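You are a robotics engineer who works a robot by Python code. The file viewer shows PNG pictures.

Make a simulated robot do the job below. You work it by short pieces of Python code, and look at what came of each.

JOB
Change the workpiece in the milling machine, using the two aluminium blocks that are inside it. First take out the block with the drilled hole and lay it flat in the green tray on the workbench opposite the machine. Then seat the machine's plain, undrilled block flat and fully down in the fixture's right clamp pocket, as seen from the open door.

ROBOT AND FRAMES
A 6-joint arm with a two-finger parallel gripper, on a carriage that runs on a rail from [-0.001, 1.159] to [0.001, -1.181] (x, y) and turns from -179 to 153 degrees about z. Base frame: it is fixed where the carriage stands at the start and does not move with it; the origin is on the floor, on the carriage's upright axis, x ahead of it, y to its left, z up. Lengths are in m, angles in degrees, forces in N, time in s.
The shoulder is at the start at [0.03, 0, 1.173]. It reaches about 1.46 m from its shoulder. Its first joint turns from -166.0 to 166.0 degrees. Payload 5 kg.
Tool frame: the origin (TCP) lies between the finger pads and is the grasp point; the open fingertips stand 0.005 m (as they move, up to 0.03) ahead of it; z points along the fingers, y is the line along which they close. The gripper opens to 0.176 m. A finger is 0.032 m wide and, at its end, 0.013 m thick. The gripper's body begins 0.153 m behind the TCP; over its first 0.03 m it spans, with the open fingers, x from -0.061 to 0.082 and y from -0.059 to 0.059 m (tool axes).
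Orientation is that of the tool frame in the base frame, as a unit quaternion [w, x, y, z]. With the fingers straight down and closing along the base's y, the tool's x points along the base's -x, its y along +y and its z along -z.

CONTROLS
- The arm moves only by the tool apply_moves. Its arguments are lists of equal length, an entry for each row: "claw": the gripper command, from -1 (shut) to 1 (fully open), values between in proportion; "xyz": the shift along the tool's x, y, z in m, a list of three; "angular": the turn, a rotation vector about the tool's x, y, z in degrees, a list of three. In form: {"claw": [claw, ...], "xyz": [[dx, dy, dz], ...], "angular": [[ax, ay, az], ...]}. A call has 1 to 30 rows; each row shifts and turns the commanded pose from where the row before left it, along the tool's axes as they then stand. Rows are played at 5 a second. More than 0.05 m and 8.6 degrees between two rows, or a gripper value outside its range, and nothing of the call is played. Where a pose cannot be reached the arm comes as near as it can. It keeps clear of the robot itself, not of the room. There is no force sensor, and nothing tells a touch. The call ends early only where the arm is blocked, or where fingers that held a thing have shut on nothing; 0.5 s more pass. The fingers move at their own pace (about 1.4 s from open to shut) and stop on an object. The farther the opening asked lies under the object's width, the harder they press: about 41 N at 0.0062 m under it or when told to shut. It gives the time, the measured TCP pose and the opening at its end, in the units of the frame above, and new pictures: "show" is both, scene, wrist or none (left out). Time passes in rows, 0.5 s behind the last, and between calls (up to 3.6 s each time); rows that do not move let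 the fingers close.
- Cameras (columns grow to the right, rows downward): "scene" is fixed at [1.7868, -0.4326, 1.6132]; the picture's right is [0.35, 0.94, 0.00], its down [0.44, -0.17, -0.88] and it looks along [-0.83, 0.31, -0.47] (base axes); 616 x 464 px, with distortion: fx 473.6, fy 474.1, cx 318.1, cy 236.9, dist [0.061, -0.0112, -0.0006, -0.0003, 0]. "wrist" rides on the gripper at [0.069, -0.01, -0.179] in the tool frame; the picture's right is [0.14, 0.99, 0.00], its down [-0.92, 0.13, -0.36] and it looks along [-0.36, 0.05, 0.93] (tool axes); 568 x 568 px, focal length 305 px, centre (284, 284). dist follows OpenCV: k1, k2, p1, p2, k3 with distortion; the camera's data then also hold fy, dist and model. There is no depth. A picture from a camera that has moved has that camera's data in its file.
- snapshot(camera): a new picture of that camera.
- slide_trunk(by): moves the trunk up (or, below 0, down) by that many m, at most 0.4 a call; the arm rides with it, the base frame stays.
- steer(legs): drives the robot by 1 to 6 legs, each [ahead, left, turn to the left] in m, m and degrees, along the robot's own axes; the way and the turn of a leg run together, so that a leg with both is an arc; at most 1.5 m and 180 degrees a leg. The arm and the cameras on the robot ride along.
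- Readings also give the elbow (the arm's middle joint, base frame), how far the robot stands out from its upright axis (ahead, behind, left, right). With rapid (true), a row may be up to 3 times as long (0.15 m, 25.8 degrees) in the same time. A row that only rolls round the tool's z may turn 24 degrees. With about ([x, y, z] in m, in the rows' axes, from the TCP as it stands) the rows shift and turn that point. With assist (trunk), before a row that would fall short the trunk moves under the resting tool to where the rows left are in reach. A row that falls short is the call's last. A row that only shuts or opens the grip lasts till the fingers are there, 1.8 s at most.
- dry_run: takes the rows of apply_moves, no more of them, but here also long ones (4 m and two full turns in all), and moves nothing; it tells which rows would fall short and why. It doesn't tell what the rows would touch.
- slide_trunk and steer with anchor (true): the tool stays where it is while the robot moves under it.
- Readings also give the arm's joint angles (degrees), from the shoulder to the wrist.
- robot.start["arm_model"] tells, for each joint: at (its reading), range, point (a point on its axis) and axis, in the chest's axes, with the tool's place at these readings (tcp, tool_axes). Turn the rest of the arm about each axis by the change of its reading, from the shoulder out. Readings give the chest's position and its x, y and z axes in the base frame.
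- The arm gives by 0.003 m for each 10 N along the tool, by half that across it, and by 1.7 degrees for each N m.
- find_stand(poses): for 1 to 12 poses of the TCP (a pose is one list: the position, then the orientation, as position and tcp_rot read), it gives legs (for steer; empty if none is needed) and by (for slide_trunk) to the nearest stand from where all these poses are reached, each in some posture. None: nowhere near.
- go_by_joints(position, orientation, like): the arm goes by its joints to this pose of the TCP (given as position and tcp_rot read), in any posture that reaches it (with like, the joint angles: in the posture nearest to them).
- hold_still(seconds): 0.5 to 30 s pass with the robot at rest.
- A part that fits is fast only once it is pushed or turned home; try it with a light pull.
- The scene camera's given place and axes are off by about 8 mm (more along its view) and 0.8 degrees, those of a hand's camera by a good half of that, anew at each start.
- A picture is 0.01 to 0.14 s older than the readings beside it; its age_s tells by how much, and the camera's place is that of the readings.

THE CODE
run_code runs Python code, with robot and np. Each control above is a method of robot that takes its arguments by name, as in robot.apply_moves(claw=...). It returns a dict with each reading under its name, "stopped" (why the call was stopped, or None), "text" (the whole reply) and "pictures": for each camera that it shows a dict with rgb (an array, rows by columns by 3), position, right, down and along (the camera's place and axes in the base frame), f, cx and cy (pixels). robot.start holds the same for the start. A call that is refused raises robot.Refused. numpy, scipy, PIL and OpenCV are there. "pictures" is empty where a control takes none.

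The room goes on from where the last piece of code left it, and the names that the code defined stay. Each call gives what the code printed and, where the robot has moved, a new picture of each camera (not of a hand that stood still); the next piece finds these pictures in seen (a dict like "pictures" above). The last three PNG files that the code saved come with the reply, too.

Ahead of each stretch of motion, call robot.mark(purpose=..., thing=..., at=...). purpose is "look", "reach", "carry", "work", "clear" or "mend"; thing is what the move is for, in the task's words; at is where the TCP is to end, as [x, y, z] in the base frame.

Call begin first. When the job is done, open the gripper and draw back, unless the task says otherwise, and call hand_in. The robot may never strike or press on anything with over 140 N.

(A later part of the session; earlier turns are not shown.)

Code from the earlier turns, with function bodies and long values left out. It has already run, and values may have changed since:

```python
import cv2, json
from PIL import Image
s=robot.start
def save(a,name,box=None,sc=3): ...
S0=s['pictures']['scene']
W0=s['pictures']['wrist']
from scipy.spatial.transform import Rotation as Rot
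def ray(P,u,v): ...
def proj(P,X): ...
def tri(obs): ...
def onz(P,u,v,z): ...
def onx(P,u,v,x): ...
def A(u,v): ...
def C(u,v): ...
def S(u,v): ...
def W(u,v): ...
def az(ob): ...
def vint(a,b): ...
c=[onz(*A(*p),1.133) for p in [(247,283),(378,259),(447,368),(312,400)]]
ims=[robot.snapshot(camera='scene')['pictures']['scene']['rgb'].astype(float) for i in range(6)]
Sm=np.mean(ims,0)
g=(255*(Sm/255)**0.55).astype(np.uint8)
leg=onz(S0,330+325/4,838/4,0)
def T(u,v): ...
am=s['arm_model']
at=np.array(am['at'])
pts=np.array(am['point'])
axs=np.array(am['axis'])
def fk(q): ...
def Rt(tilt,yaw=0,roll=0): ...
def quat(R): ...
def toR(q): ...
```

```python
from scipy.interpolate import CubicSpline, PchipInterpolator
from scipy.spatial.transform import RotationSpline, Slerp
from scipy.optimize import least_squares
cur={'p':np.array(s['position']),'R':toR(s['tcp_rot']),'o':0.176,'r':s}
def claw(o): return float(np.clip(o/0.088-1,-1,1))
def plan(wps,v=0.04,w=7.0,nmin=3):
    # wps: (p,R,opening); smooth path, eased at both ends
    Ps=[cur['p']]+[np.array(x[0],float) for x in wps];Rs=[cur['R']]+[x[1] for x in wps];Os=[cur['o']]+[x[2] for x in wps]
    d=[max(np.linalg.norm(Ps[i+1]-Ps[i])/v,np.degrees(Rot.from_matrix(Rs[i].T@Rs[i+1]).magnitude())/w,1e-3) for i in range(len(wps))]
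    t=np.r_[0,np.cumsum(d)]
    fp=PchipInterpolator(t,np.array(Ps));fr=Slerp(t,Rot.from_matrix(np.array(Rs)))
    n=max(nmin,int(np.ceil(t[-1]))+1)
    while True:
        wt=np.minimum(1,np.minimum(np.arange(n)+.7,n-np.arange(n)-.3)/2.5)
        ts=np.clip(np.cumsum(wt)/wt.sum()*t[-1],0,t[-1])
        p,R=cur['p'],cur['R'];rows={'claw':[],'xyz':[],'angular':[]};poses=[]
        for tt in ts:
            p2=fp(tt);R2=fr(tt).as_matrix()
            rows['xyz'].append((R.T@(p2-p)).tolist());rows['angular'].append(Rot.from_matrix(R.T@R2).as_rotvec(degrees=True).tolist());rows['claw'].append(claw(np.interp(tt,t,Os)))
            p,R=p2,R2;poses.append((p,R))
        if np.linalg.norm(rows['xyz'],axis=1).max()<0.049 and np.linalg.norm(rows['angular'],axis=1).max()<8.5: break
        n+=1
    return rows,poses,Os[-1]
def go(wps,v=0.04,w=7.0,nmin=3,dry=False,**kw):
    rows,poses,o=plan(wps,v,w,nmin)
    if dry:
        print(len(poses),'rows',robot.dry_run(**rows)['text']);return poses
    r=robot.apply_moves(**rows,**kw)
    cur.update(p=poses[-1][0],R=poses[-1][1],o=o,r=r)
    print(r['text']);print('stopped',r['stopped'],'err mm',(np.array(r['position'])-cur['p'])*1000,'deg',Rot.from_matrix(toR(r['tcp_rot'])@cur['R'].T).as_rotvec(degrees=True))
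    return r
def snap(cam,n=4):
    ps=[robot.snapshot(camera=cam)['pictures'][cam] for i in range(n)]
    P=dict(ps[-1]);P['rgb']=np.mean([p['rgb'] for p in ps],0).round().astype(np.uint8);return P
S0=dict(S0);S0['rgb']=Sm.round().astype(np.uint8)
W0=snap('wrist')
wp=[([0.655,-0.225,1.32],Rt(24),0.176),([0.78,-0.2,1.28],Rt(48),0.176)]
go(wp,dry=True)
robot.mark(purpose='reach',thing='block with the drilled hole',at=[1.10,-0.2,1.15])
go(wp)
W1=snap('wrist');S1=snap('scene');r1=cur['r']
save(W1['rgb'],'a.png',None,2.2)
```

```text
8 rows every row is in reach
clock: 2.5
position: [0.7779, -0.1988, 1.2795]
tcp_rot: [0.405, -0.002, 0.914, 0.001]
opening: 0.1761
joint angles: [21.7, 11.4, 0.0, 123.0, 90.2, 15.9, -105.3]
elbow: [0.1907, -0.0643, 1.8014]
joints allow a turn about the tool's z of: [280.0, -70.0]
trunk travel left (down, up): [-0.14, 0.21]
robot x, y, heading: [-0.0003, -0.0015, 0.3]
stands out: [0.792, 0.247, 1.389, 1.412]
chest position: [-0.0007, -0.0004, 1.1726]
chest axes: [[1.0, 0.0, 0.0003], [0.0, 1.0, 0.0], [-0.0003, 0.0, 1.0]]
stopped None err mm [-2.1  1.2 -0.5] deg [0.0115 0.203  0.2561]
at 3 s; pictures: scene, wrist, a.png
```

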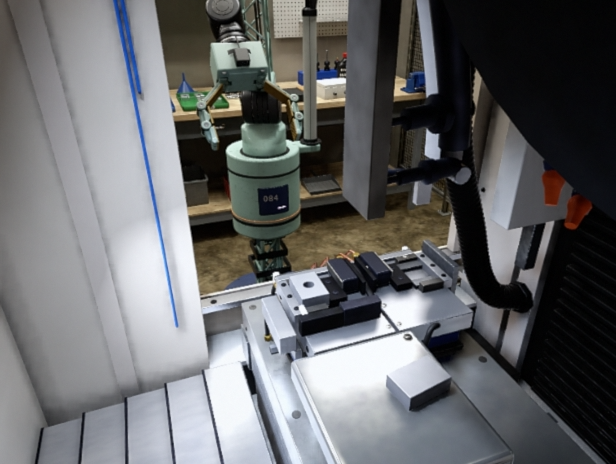

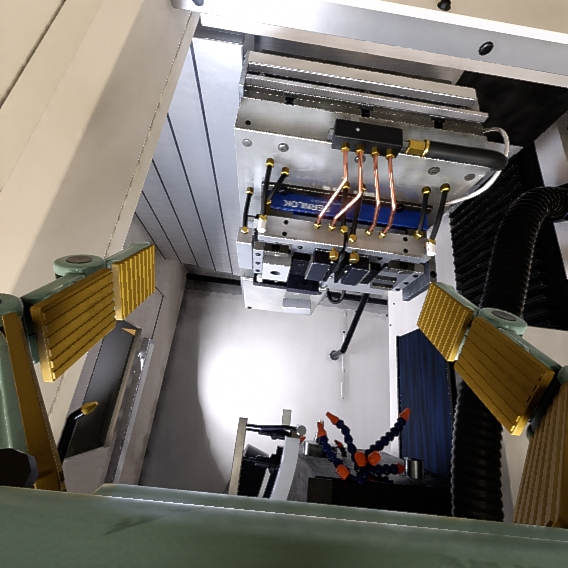

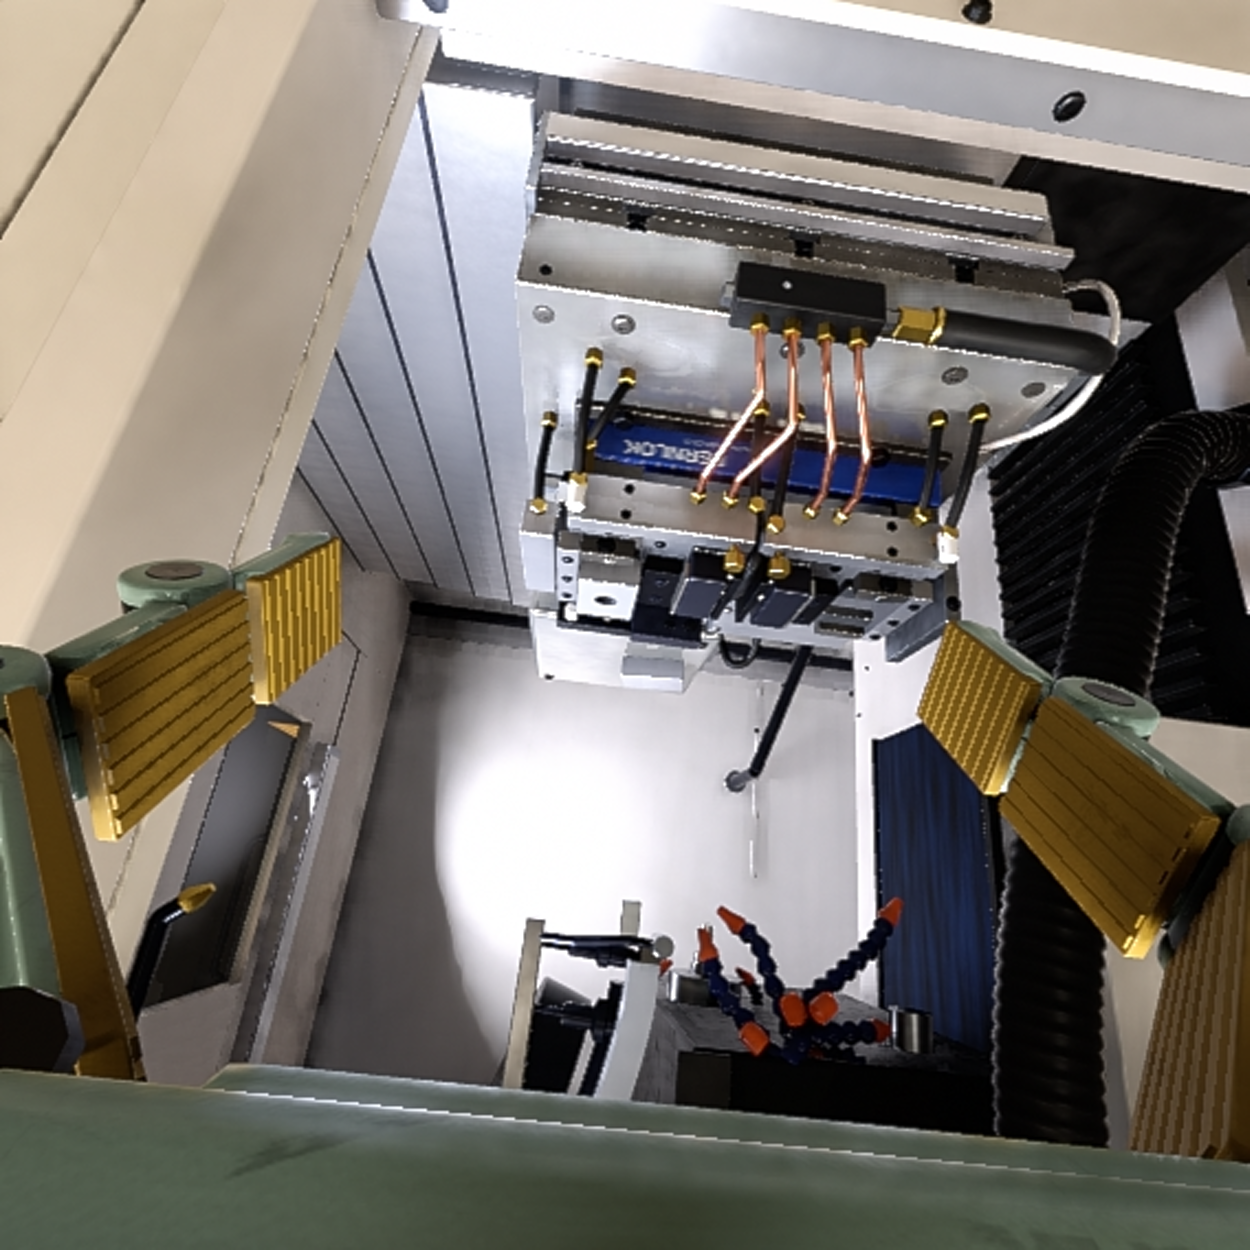

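```python
def Z(P,sc,x0=0,y0=0): return lambda u,v:(P,x0+(u+.5)/sc-.5,y0+(v+.5)/sc-.5)
w1=Z(W1,2.2)
print('slab',tri([S(825,470),w1(527,918)]))
print('bar',tri([S(1010,490),w1(631,902)]))
print('disc',tri([S(1108,422),w1(662,945)]))
print('hose bottom',tri([S(1200,715),w1(1160,450)]))
print('hole',tri([A(343,322),C(311,815),w1(604,600)]),tri([A(343,322),w1(604,600)]),tri([C(311,815),w1(604,600)]))
print('box corner bolt',tri([S(978,806),w1(708,632)]))
for p in [(720,908),(705,930),(897,900),(793,1008),(822,1008),(752,1040),(680,1050)]:
    print(p,[onx(*w1(*p),x) for x in (1.2,1.3,1.4,1.5)])
print('front nozzle',[onx(*w1(213,888),x) for x in (0.95,1.0,1.1,1.2)])
save(W1['rgb'],'a.png',(225,215,445,325),6)
g=(255*(W1['rgb']/255)**0.6).astype(np.uint8)
save(g,'b.png',(210,390,510,530),4.5)
save(S1['rgb'],'c.png',(180,0,330,160),7)
```

```text
slab (array([ 1.3198, -0.2299,  1.3908]), [0.0043, 0.0043])
bar (array([ 1.3291, -0.1291,  1.3672]), [0.0046, 0.0046])
disc (array([ 1.3509, -0.0915,  1.4059]), [0.0051, 0.0051])
hose bottom (array([1.0647, 0.2908, 0.94  ]), [0.0104, 0.0104])
hole (array([ 1.1122, -0.2011,  1.132 ]), [0.0014, 0.0025, 0.0017]) (array([ 1.1104, -0.1997,  1.1316]), [0.0003, 0.0003]) (array([ 1.1249, -0.2006,  1.1247]), [0.0011, 0.0011])
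box corner bolt (array([ 1.258 , -0.0803,  1.0916]), [0.0038, 0.0038])
(720, 908) [array([ 1.2   , -0.07  ,  1.3581]), array([ 1.3   , -0.047 ,  1.3595]), array([ 1.4   , -0.0239,  1.361 ]), array([ 1.5   , -0.0009,  1.3624])]
(705, 930) [array([ 1.2   , -0.0818,  1.3762]), array([ 1.3   , -0.0607,  1.3806]), array([ 1.4   , -0.0395,  1.3851]), array([ 1.5   , -0.0184,  1.3895])]
(897, 900) [array([1.2   , 0.0844, 1.3364]), array([1.3   , 0.1331, 1.3342]), array([1.4   , 0.1819, 1.3321]), array([1.5   , 0.2306, 1.3299])]
(793, 1008) [array([ 1.2   , -0.0065,  1.4267]), array([1.3   , 0.0271, 1.4396]), array([1.4   , 0.0608, 1.4524]), array([1.5   , 0.0944, 1.4653])]
(822, 1008) [array([1.2   , 0.0176, 1.4246]), array([1.3   , 0.0552, 1.4371]), array([1.4   , 0.0928, 1.4496]), array([1.5   , 0.1305, 1.4621])]
(752, 1040) [array([ 1.2   , -0.0394,  1.4519]), array([ 1.3   , -0.0113,  1.469 ]), array([1.4   , 0.0169, 1.4861]), array([1.5   , 0.045 , 1.5031])]
(680, 1050) [array([ 1.2   , -0.0964,  1.4635]), array([ 1.3   , -0.0777,  1.4825]), array([ 1.4   , -0.0591,  1.5015]), array([ 1.5   , -0.0404,  1.5205])]
front nozzle [array([ 0.95  , -0.3662,  1.3695]), array([ 1.    , -0.3887,  1.3724]), array([ 1.1   , -0.4336,  1.3781]), array([ 1.2   , -0.4785,  1.3838])]
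at 3 s; pictures: a.png, b.png, c.png
```

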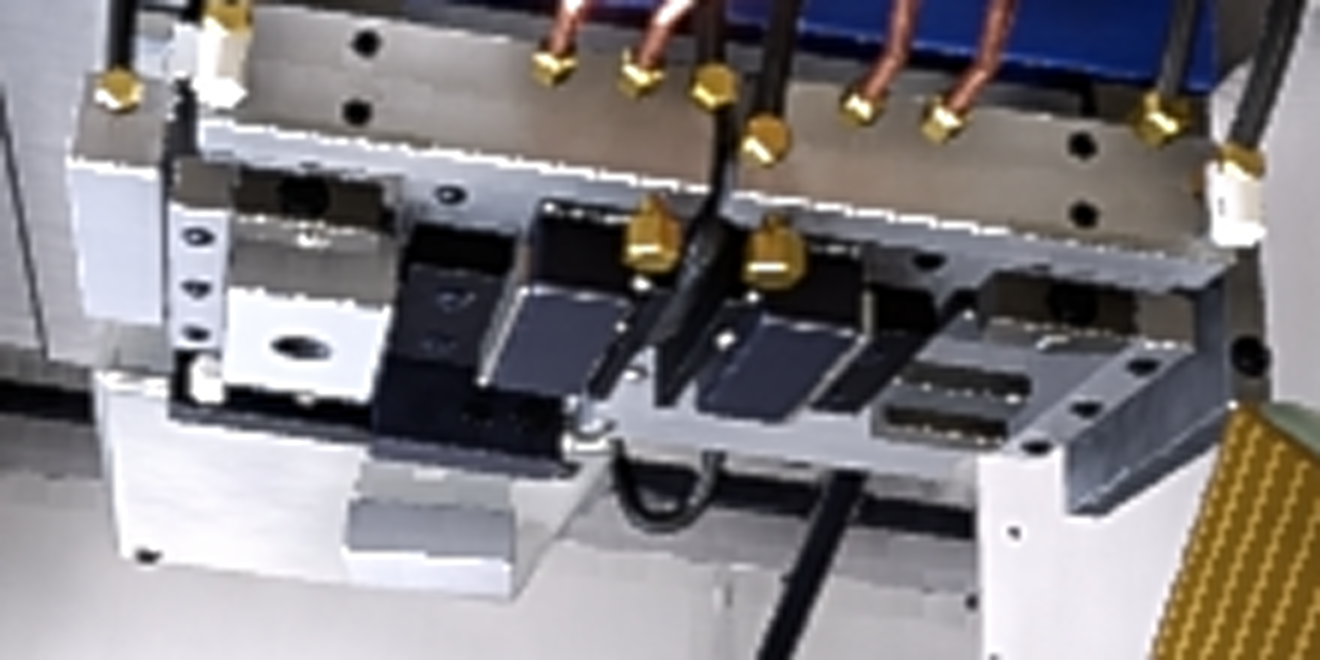

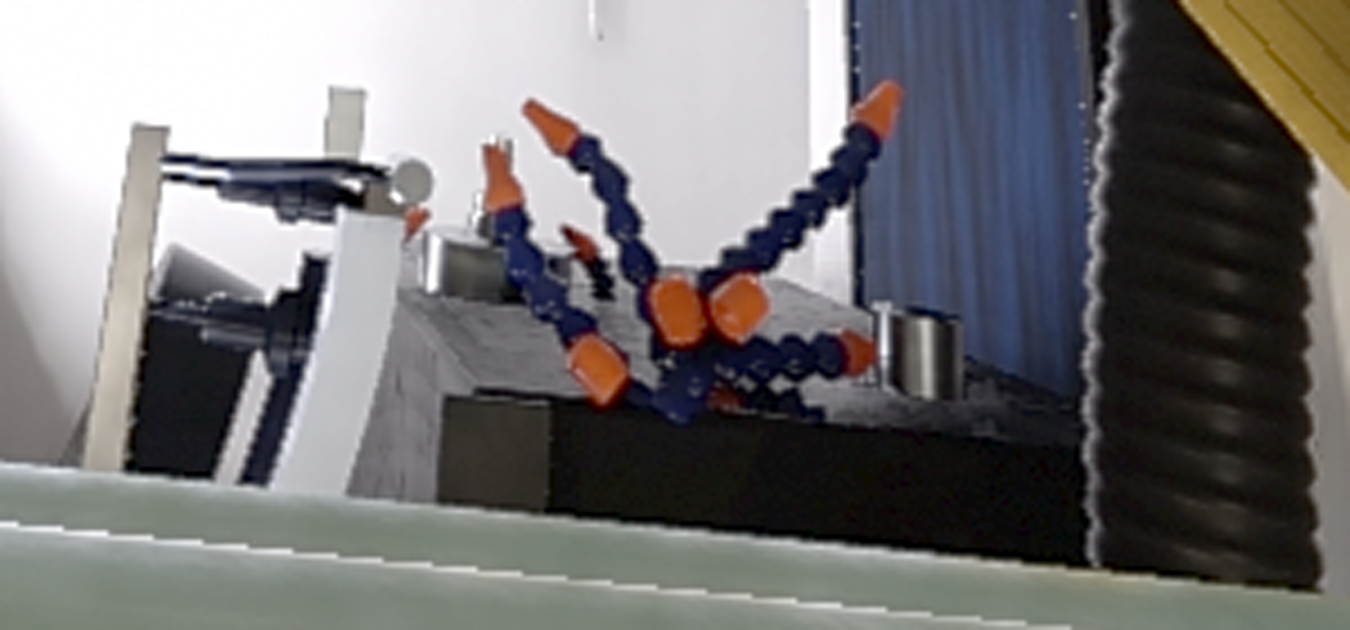

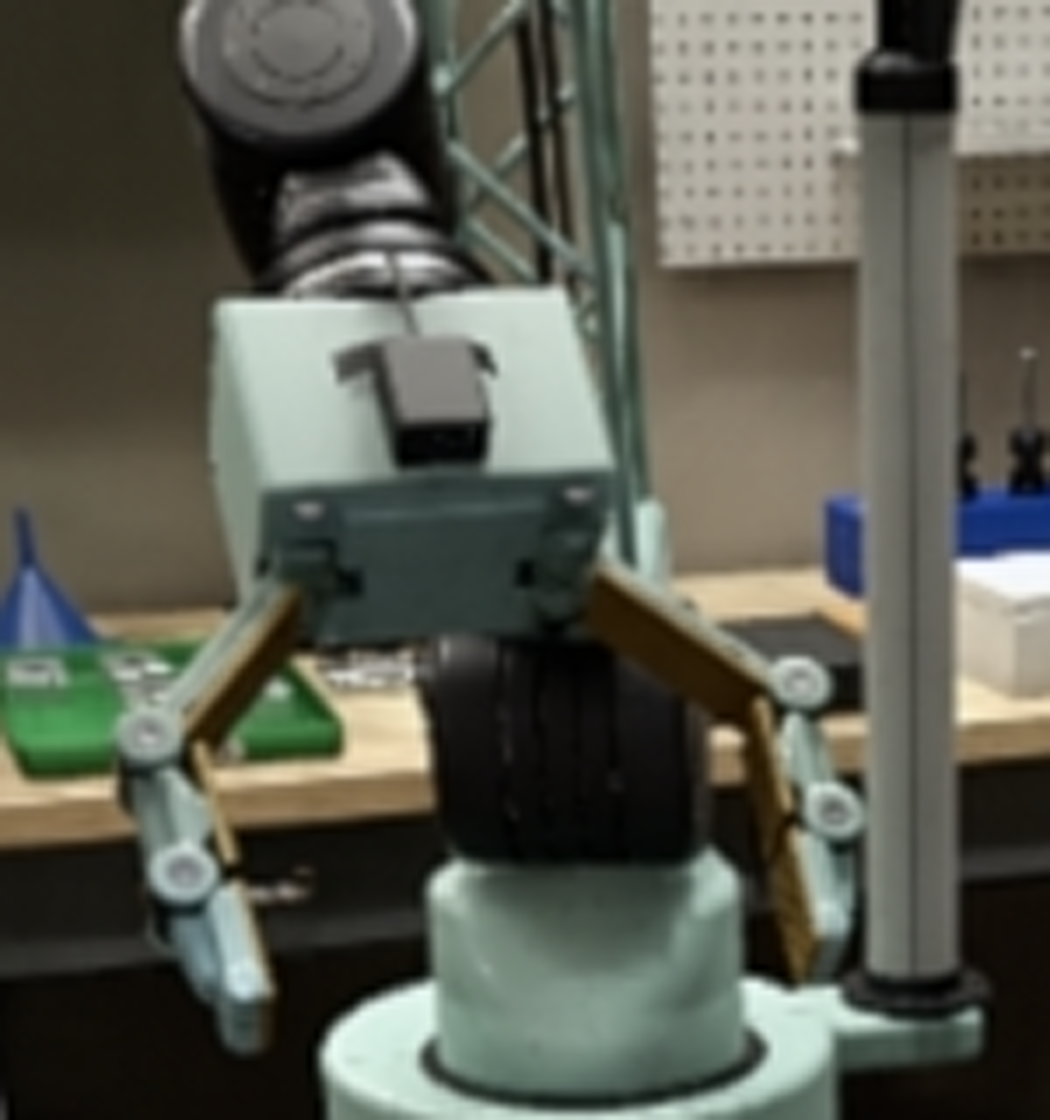

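```python
wp=[([1.065,-0.201,1.205],Rt(48),0.072)]
go(wp,dry=True)
go(wp)
W2=snap('wrist');S2=snap('scene');r2=cur['r']
save(W2['rgb'],'a.png',None,2.2)
save(W2['rgb'],'b.png',(200,170,420,370),6)
save(S2['rgb'],'c.png',(210,110,400,340),5)
```

```text
9 rows every row is in reach
clock: 4.8
position: [1.0633, -0.1985, 1.2042]
tcp_rot: [0.405, 0.0, 0.915, 0.001]
opening: 0.0725
joint angles: [14.2, 35.2, 0.0, 92.2, 61.3, 12.0, -70.4]
elbow: [0.4272, -0.1, 1.681]
joints allow a turn about the tool's z of: [250.0, -100.0]
trunk travel left (down, up): [-0.14, 0.21]
robot x, y, heading: [-0.0003, -0.0015, 0.3]
stands out: [1.096, 0.247, 1.389, 1.412]
chest position: [-0.0004, -0.0005, 1.1726]
chest axes: [[1.0, 0.0, 0.0], [0.0, 1.0, 0.0], [0.0, 0.0, 1.0]]
stopped None err mm [-1.7  2.5 -0.8] deg [0.1046 0.2494 0.0466]
at 5 s; pictures: scene, wrist, a.png, b.png, c.png
```

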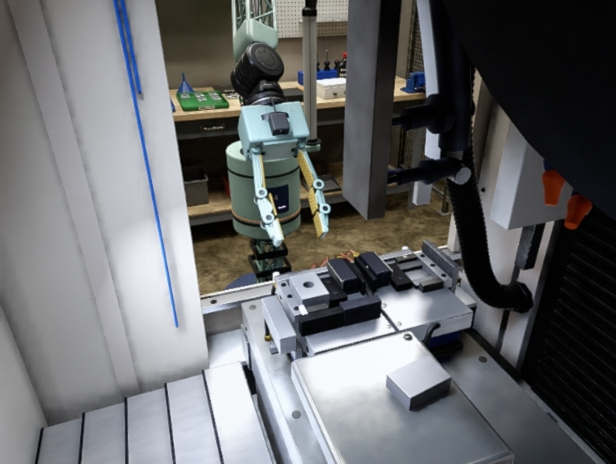

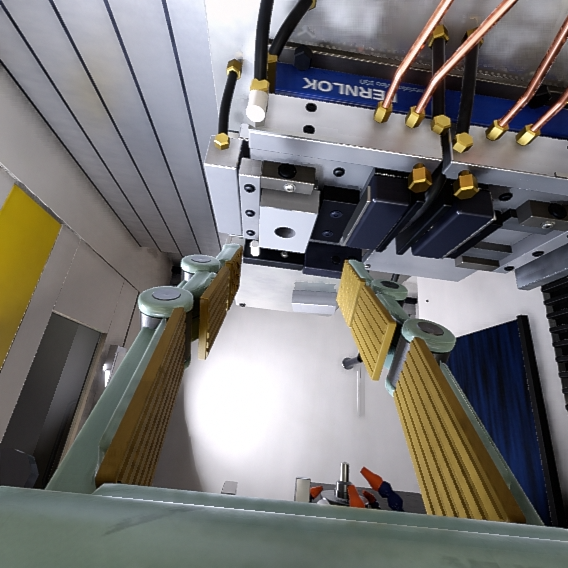

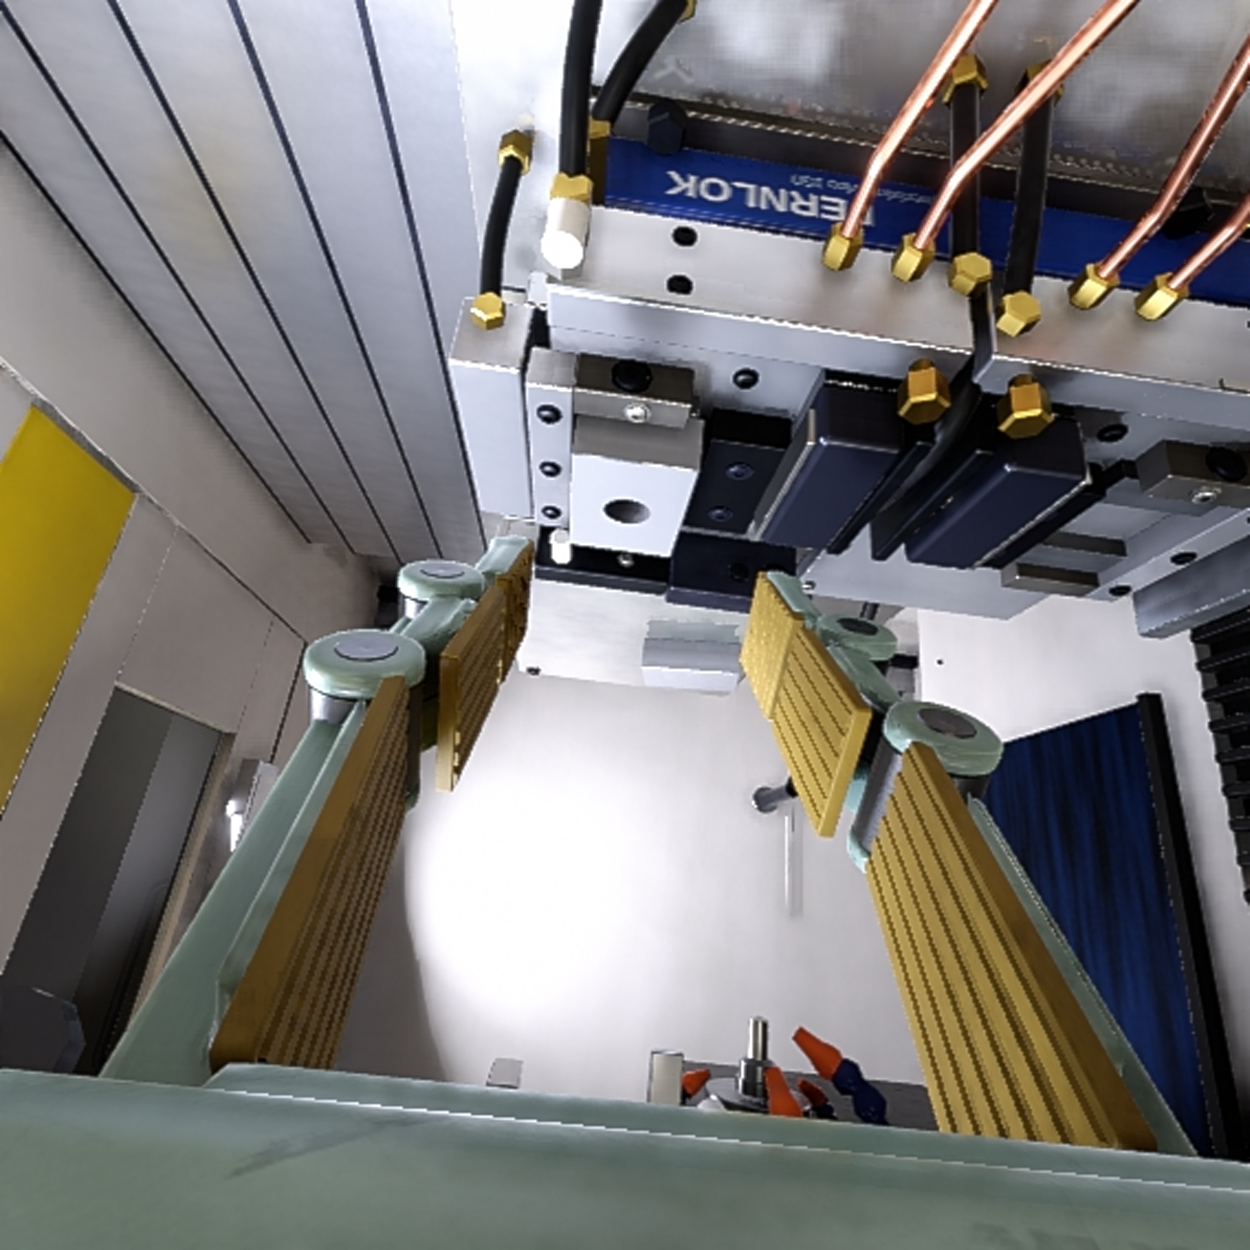

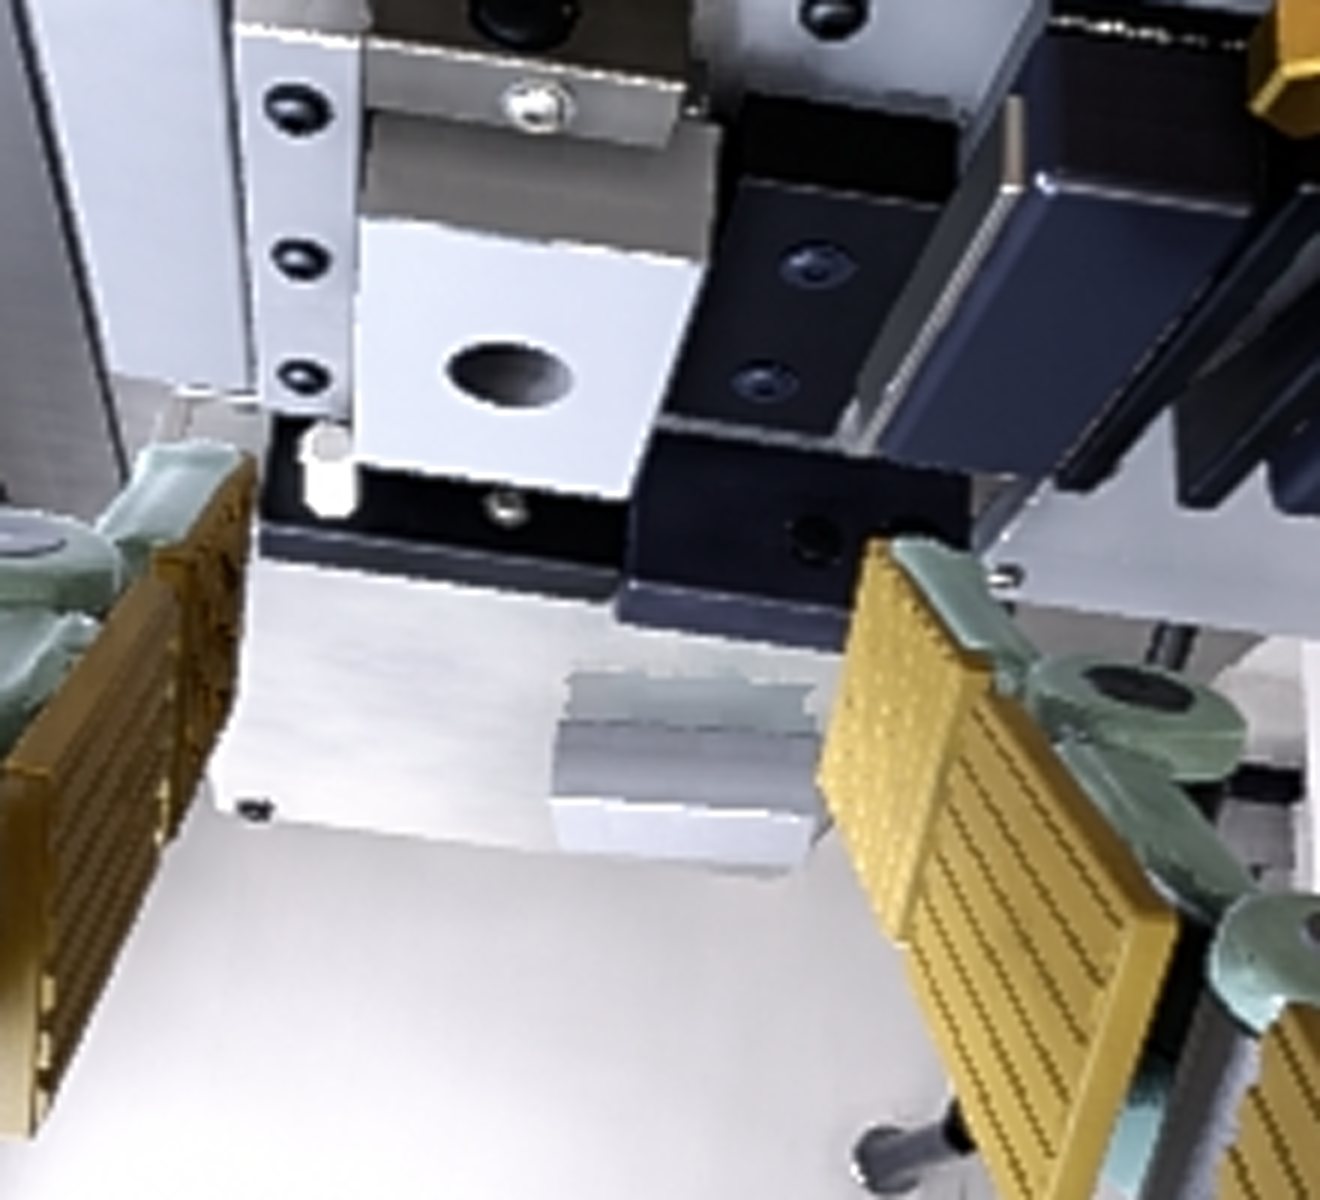

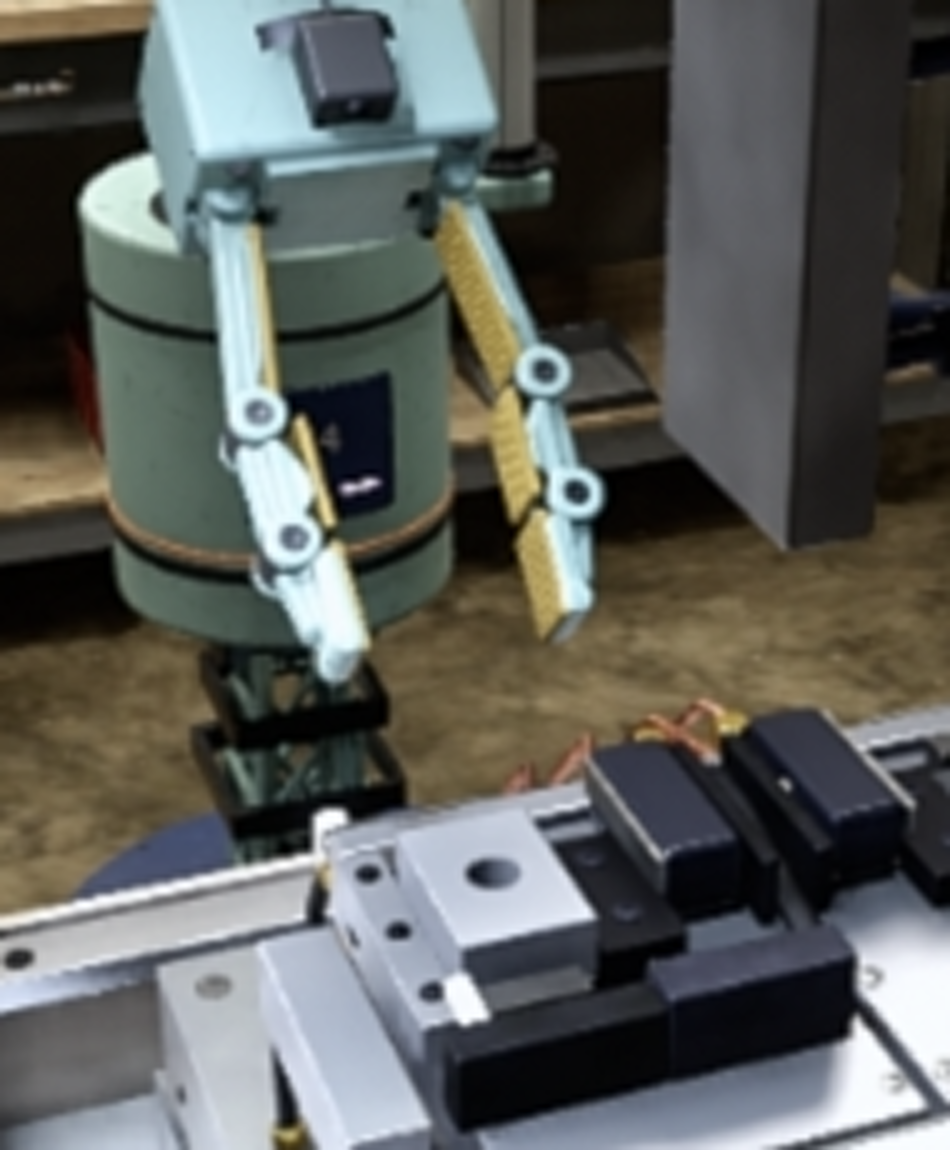

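```python
def px(sc,x0=0,y0=0): return lambda u,v:(x0+(u+.5)/sc-.5,y0+(v+.5)/sc-.5)
def mk(name,sc,x0=0,y0=0):
    f=px(sc,x0,y0);return lambda u,v:(name,)+f(u,v)
a=mk('S',5,240,220);sf=mk('S',2.4);c=mk('W0',5,230,330);w0=mk('W0',2.2);z1=mk('W1',6,225,215);f1=mk('W1',2.2);z2=mk('W2',6,200,170);f2=mk('W2',2.2)
F={'hole':[a(343,322),c(311,815),z1(302,347),z2(511,374)],
'b1':[a(217,323),c(235,702),z1(198,237),z2(298,108)],
'b2':[a(248,381),c(223,766),z1(197,288),z2(302,260)],
'b3':[a(282,442),c(211,828),z1(196,332),z2(304,377)],
'L1':[a(912,179),c(947,776),z1(1141,366)],
'L2':[a(963,226),c(921,838),z1(1086,409),f2(1184,558)],
'L3':[a(1017,276),c(896,897),z1(1036,447),f2(1121,591)],
'p1':[c(418,654),z1(450,195),f2(745,379)],
'p2':[c(768,691),z1(929,261),f2(1112,432)],
'h1':[c(354,530),z1(366,43),f2(684,236)],'h2':[c(355,577),z1(357,112),f2(679,285)],
'h3':[c(846,583),z1(1082,145)],'h4':[c(866,631),z1(1083,214)],
'c1':[a(247,283),c(258,738),z1(229,287),z2(360,218)],
'c2':[a(378,259),c(386,752),z1(391,308),z2(704,264)],
'c3':[a(447,368),z1(372,404),z2(629,498)],
'c4':[a(312,400),z1(224,386),z2(357,461)],
'j1':[a(441,305),c(424,757),z1(452,298),z2(817,265)],
'j2':[a(475,361),c(404,817),z2(765,380)],
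't1':[a(63,436),c(197,227),f1(543,314)],
't2':[c(324,239),f1(623,324)],'t3':[c(857,301),f1(955,375)],'t4':[c(987,320),f1(1033,390)],
's1':[sf(513,723),w0(549,662)],'s2':[w0(890,706),f1(1069,106)],
'q1':[a(735,775),z1(345,545),z2(551,794)],
'q4':[a(853,892),z2(562,848)],
'q3':[a(1057,787),z2(787,872)],
}
views={'W0':(W0,s),'W1':(W1,r1),'W2':(W2,r2)}
def camR(P): 
    M=np.array([P['right'],P['down'],P['along']]).T;U,_,V=np.linalg.svd(M);return U@V
for k,(P,r) in views.items():
    R=toR(r['tcp_rot']);print(R.T@(P['position']-r['position']),(R.T@camR(P)).T.ravel())
Rm=Rot.from_matrix([toR(r['tcp_rot']).T@camR(P) for P,r in views.values()]).mean().as_matrix()
tm=np.mean([(camR(P)@Rm.T).T@(P['position']-r['position']) for P,r in views.values()],0)
s2_=px(5,210,110);s1_=px(7,180,0);p22=px(2.2);pz2=px(6,200,170)
# tool-fixed symmetric points: name: list of (cam, view, sx, sy, u,v)
G={'cap1_72':[('W','W2',1,-1)+p22(366,649),('W','W2',1,1)+p22(946,720),('S','W2',-1,-1)+s2_(259,411),('S','W2',-1,1)+s2_(544,370)],
'cap2_72':[('W','W2',1,-1)+p22(440,569),('W','W2',1,1)+pz2(1137,687),('S','W2',-1,-1)+s2_(294,537),('S','W2',-1,1)+s2_(577,492)],
'cap2_176':[('W','W1',1,-1)+p22(173,569),('W','W1',1,1)+p22(1108,695),('S','W1',-1,-1)+s1_(184,872),('S','W1',-1,1)+s1_(832,810)],
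'tip_72':[('W','W2',1,1)+pz2(872,541),('W','W2',-1,1)+pz2(817,780),('W','W2',1,-1)+pz2(256,457),('S','W2',1,1)+s2_(541,640)]}
def rv(v): return Rot.from_rotvec(v).as_matrix()
def bundle(verbose=True):
    global CAM,PT,GT,TOOL,MOUNT
    vn=list(views);fn=list(F);gn=list(G)
    raw={'S':S0,**{k:v[0] for k,v in views.items()}}
    X0=[tri([(raw[n],u,v) for n,u,v in F[k]])[0] for k in fn]
    x0=np.r_[np.zeros(12+6*len(vn)),np.ravel(X0),np.tile([0.016,0.04,0.0],len(gn))]
    def setc(P,p,R):
        Q=dict(P);Q.update(position=p,right=R[:,0],down=R[:,1],along=R[:,2]);return Q
    def unpack(x):
        cams={'S':setc(S0,S0['position']+x[:3],rv(x[3:6])@camR(S0))};tools={}
        t=tm+x[6:9];R=rv(x[9:12])@Rm
        for i,k in enumerate(vn):
            P=views[k][0];d=x[12+6*i:18+6*i];Rt_=camR(P)@Rm.T;pt=P['position']-Rt_@tm
            Rt_=rv(d[3:])@Rt_;pt=pt+d[:3];tools[k]=(pt,Rt_);cams[k]=setc(P,pt+Rt_@t,Rt_@R)
        cams['T']=setc(W0,t,R)
        o=12+6*len(vn)
        return cams,tools,x[o:o+3*len(fn)].reshape(-1,3),x[o+3*len(fn):].reshape(-1,3),(t,R)
    def res(x,lab=None):
        cams,tools,X,Y,_=unpack(x);r=[]
        for k,p in zip(fn,X):
            for n,u,v in F[k]:
                e=proj(cams[n],p)[0]-(u,v);r+=list(e/0.35)
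                if lab is not None: lab.append((k,n,e))
        for k,p in zip(gn,Y):
            for cn,n,sx,sy,u,v in G[k]:
                q=p*[sx,sy,1]
                e=(proj(cams['T'],q) if cn=='W' else proj(cams['S'],tools[n][0]+tools[n][1]@q))[0]-(u,v);r+=list(e/0.5)
                if lab is not None: lab.append((k,cn,e))
        r+=list(x[:3]/0.008)+list(x[3:6]/np.radians(.6))+list(x[6:9]/0.004)+list(x[9:12]/np.radians(.4))
        for i in range(len(vn)):
            r+=list(x[12+6*i:15+6*i]/0.0006)+list(x[15+6*i:18+6*i]/np.radians(.1))
        return np.array(r)
    sol=least_squares(res,x0,x_scale=0.001,loss='soft_l1',f_scale=2)
    CAM,TOOL,X,Y,MOUNT=unpack(sol.x);PT=dict(zip(fn,X));GT=dict(zip(gn,Y))
    lab=[];res(sol.x,lab)
    print('rms px',np.sqrt(np.mean([e@e for _,_,e in lab])),[(k,n,e.round(1)) for k,n,e in lab if e@e>0.6])
    print('scene',sol.x[:3],np.degrees(sol.x[3:6]),'wrist',sol.x[6:9],np.degrees(sol.x[9:12]))
    for i,k in enumerate(vn): print(k,sol.x[12+6*i:15+6*i],np.degrees(sol.x[15+6*i:18+6*i]))
    if verbose:
        for k in fn: print(k,PT[k])
        for k in gn: print(k,GT[k])
bundle()
```

```text
[ 0.0715 -0.0101 -0.1795] [ 0.1404  0.9901 -0.0026 -0.9229  0.1299 -0.3624 -0.3584  0.0532  0.932 ]
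[ 0.0684 -0.009  -0.1794] [ 0.136   0.9907  0.0016 -0.9236  0.1273 -0.3616 -0.3585  0.0477  0.9323]
[ 0.0691 -0.0096 -0.1795] [ 0.1373  0.9905  0.0012 -0.9232  0.1284 -0.3622 -0.3589  0.0486  0.9321]
rms px 0.33926777480278647 [('c1', 'W0', array([0.6, 1.1])), ('c2', 'S', array([-0.9,  0.3])), ('c3', 'W1', array([-0.5, -0.7])), ('c4', 'W1', array([-0., -1.])), ('j2', 'W0', array([ 0.8, -0.5])), ('cap1_72', 'W', array([-0.2, -0.9])), ('cap1_72', 'W', array([-0.4,  0.8]))]
scene [ 0.0134 -0.0021 -0.0058] [-0.12   -0.4512  0.0187] wrist [ 0.0026 -0.0044 -0.006 ] [ 0.2404 -0.2899 -0.0892]
W0 [ 0.0001  0.0002 -0.0001] [-0.0493  0.0504  0.0548]
W1 [-0.     -0.0002  0.0002] [ 0.0068 -0.0518 -0.0264]
W2 [-0.0001  0.     -0.0001] [ 0.0409 -0.0198 -0.0216]
hole [ 1.134  -0.2048  1.1247]
b1 [ 1.0961 -0.2409  1.1087]
b2 [ 1.1346 -0.2409  1.1085]
b3 [ 1.1725 -0.241   1.1083]
L1 [1.0963 0.0539 1.109 ]
L2 [1.134  0.0542 1.1089]
L3 [1.1717 0.0543 1.1092]
p1 [ 1.0818 -0.1673  1.0907]
p2 [ 1.0814 -0.0197  1.0904]
h1 [ 1.0465 -0.1991  1.0647]
h2 [ 1.0466 -0.1992  1.0874]
h3 [1.0456 0.0124 1.0651]
h4 [1.0455 0.0122 1.088 ]
c1 [ 1.0975 -0.2298  1.1241]
c2 [ 1.098  -0.1802  1.1234]
c3 [ 1.1724 -0.1797  1.1243]
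c4 [ 1.1732 -0.2294  1.1239]
j1 [ 1.1152 -0.1603  1.1092]
j2 [ 1.1518 -0.1607  1.1086]
t1 [ 0.9712 -0.278   0.9781]
t2 [ 0.9709 -0.2202  0.9763]
t3 [0.9682 0.0268 0.9787]
t4 [0.9675 0.086  0.9822]
s1 [ 0.8263 -0.3443  0.9107]
s2 [0.8267 0.0193 0.9089]
q1 [ 1.3721 -0.1721  1.1172]
q4 [ 1.4212 -0.1633  1.1187]
q3 [ 1.4102 -0.0939  1.1213]
cap1_72 [ 0.0171  0.055  -0.0724]
cap2_72 [ 0.0169  0.0544 -0.0217]
cap2_176 [ 0.0169  0.1057 -0.0466]
tip_72 [0.0156 0.0364 0.0219]
at 5 s; pictures: none, as the robot has not moved
```

```python
def overlay(P,img,lines,name,box,sc,gam=1,ptsl=()):
    im=(255*(img[box[1]:box[3],box[0]:box[2]]/255)**gam).astype(np.uint8)
    im=cv2.resize(im,None,fx=sc,fy=sc,interpolation=cv2.INTER_CUBIC)
    for L in lines:
        uv=(proj(P,np.array(L))-box[:2]+.5)*sc-.5
        cv2.polylines(im,[np.round(uv*16).astype(np.int32)],True,(255,0,0),1,cv2.LINE_AA,4)
    for p in ptsl:
        uv=(proj(P,np.array(p))[0]-box[:2]+.5)*sc-.5
        cv2.circle(im,tuple(int(round(x)) for x in uv),3,(0,255,0),-1)
    Image.fromarray(im).save(name)
def tw(k,L): return np.array(L)@TOOL[k][1].T+TOOL[k][0]
def tiprect(y,z,sg): return [[.016,sg*y,z],[-.016,sg*y,z],[-.016,sg*(y+.013),z],[.016,sg*(y+.013),z]]
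overlay(CAM['S'],S2['rgb'],[tw('W2',tiprect(.0363,z,sg)) for z in (.022,.03) for sg in (1,-1)]+[tw('W2',[[-.0375,-.059,-.153],[-.0375,.059,-.153],[.0375,.059,-.153],[.0375,-.059,-.153]])],'a.png',(230,100,340,260),8)
overlay(CAM['S'],S1['rgb'],[tw('W1',tiprect(.088,z,sg)) for z in (-.003,.005) for sg in (1,-1)]+[tw('W1',[[-.0375,-.059,-.153],[-.0375,.059,-.153],[.0375,.059,-.153],[.0375,-.059,-.153]])],'b.png',(190,30,310,160),9)
overlay(CAM['T'],W2['rgb'],[tiprect(.0363,z,sg) for z in (.022,.03) for sg in (1,-1)],'c.png',(200,140,400,330),6.5,gam=.6)
```

```text
at 5 s; pictures: a.png, b.png, c.png
```

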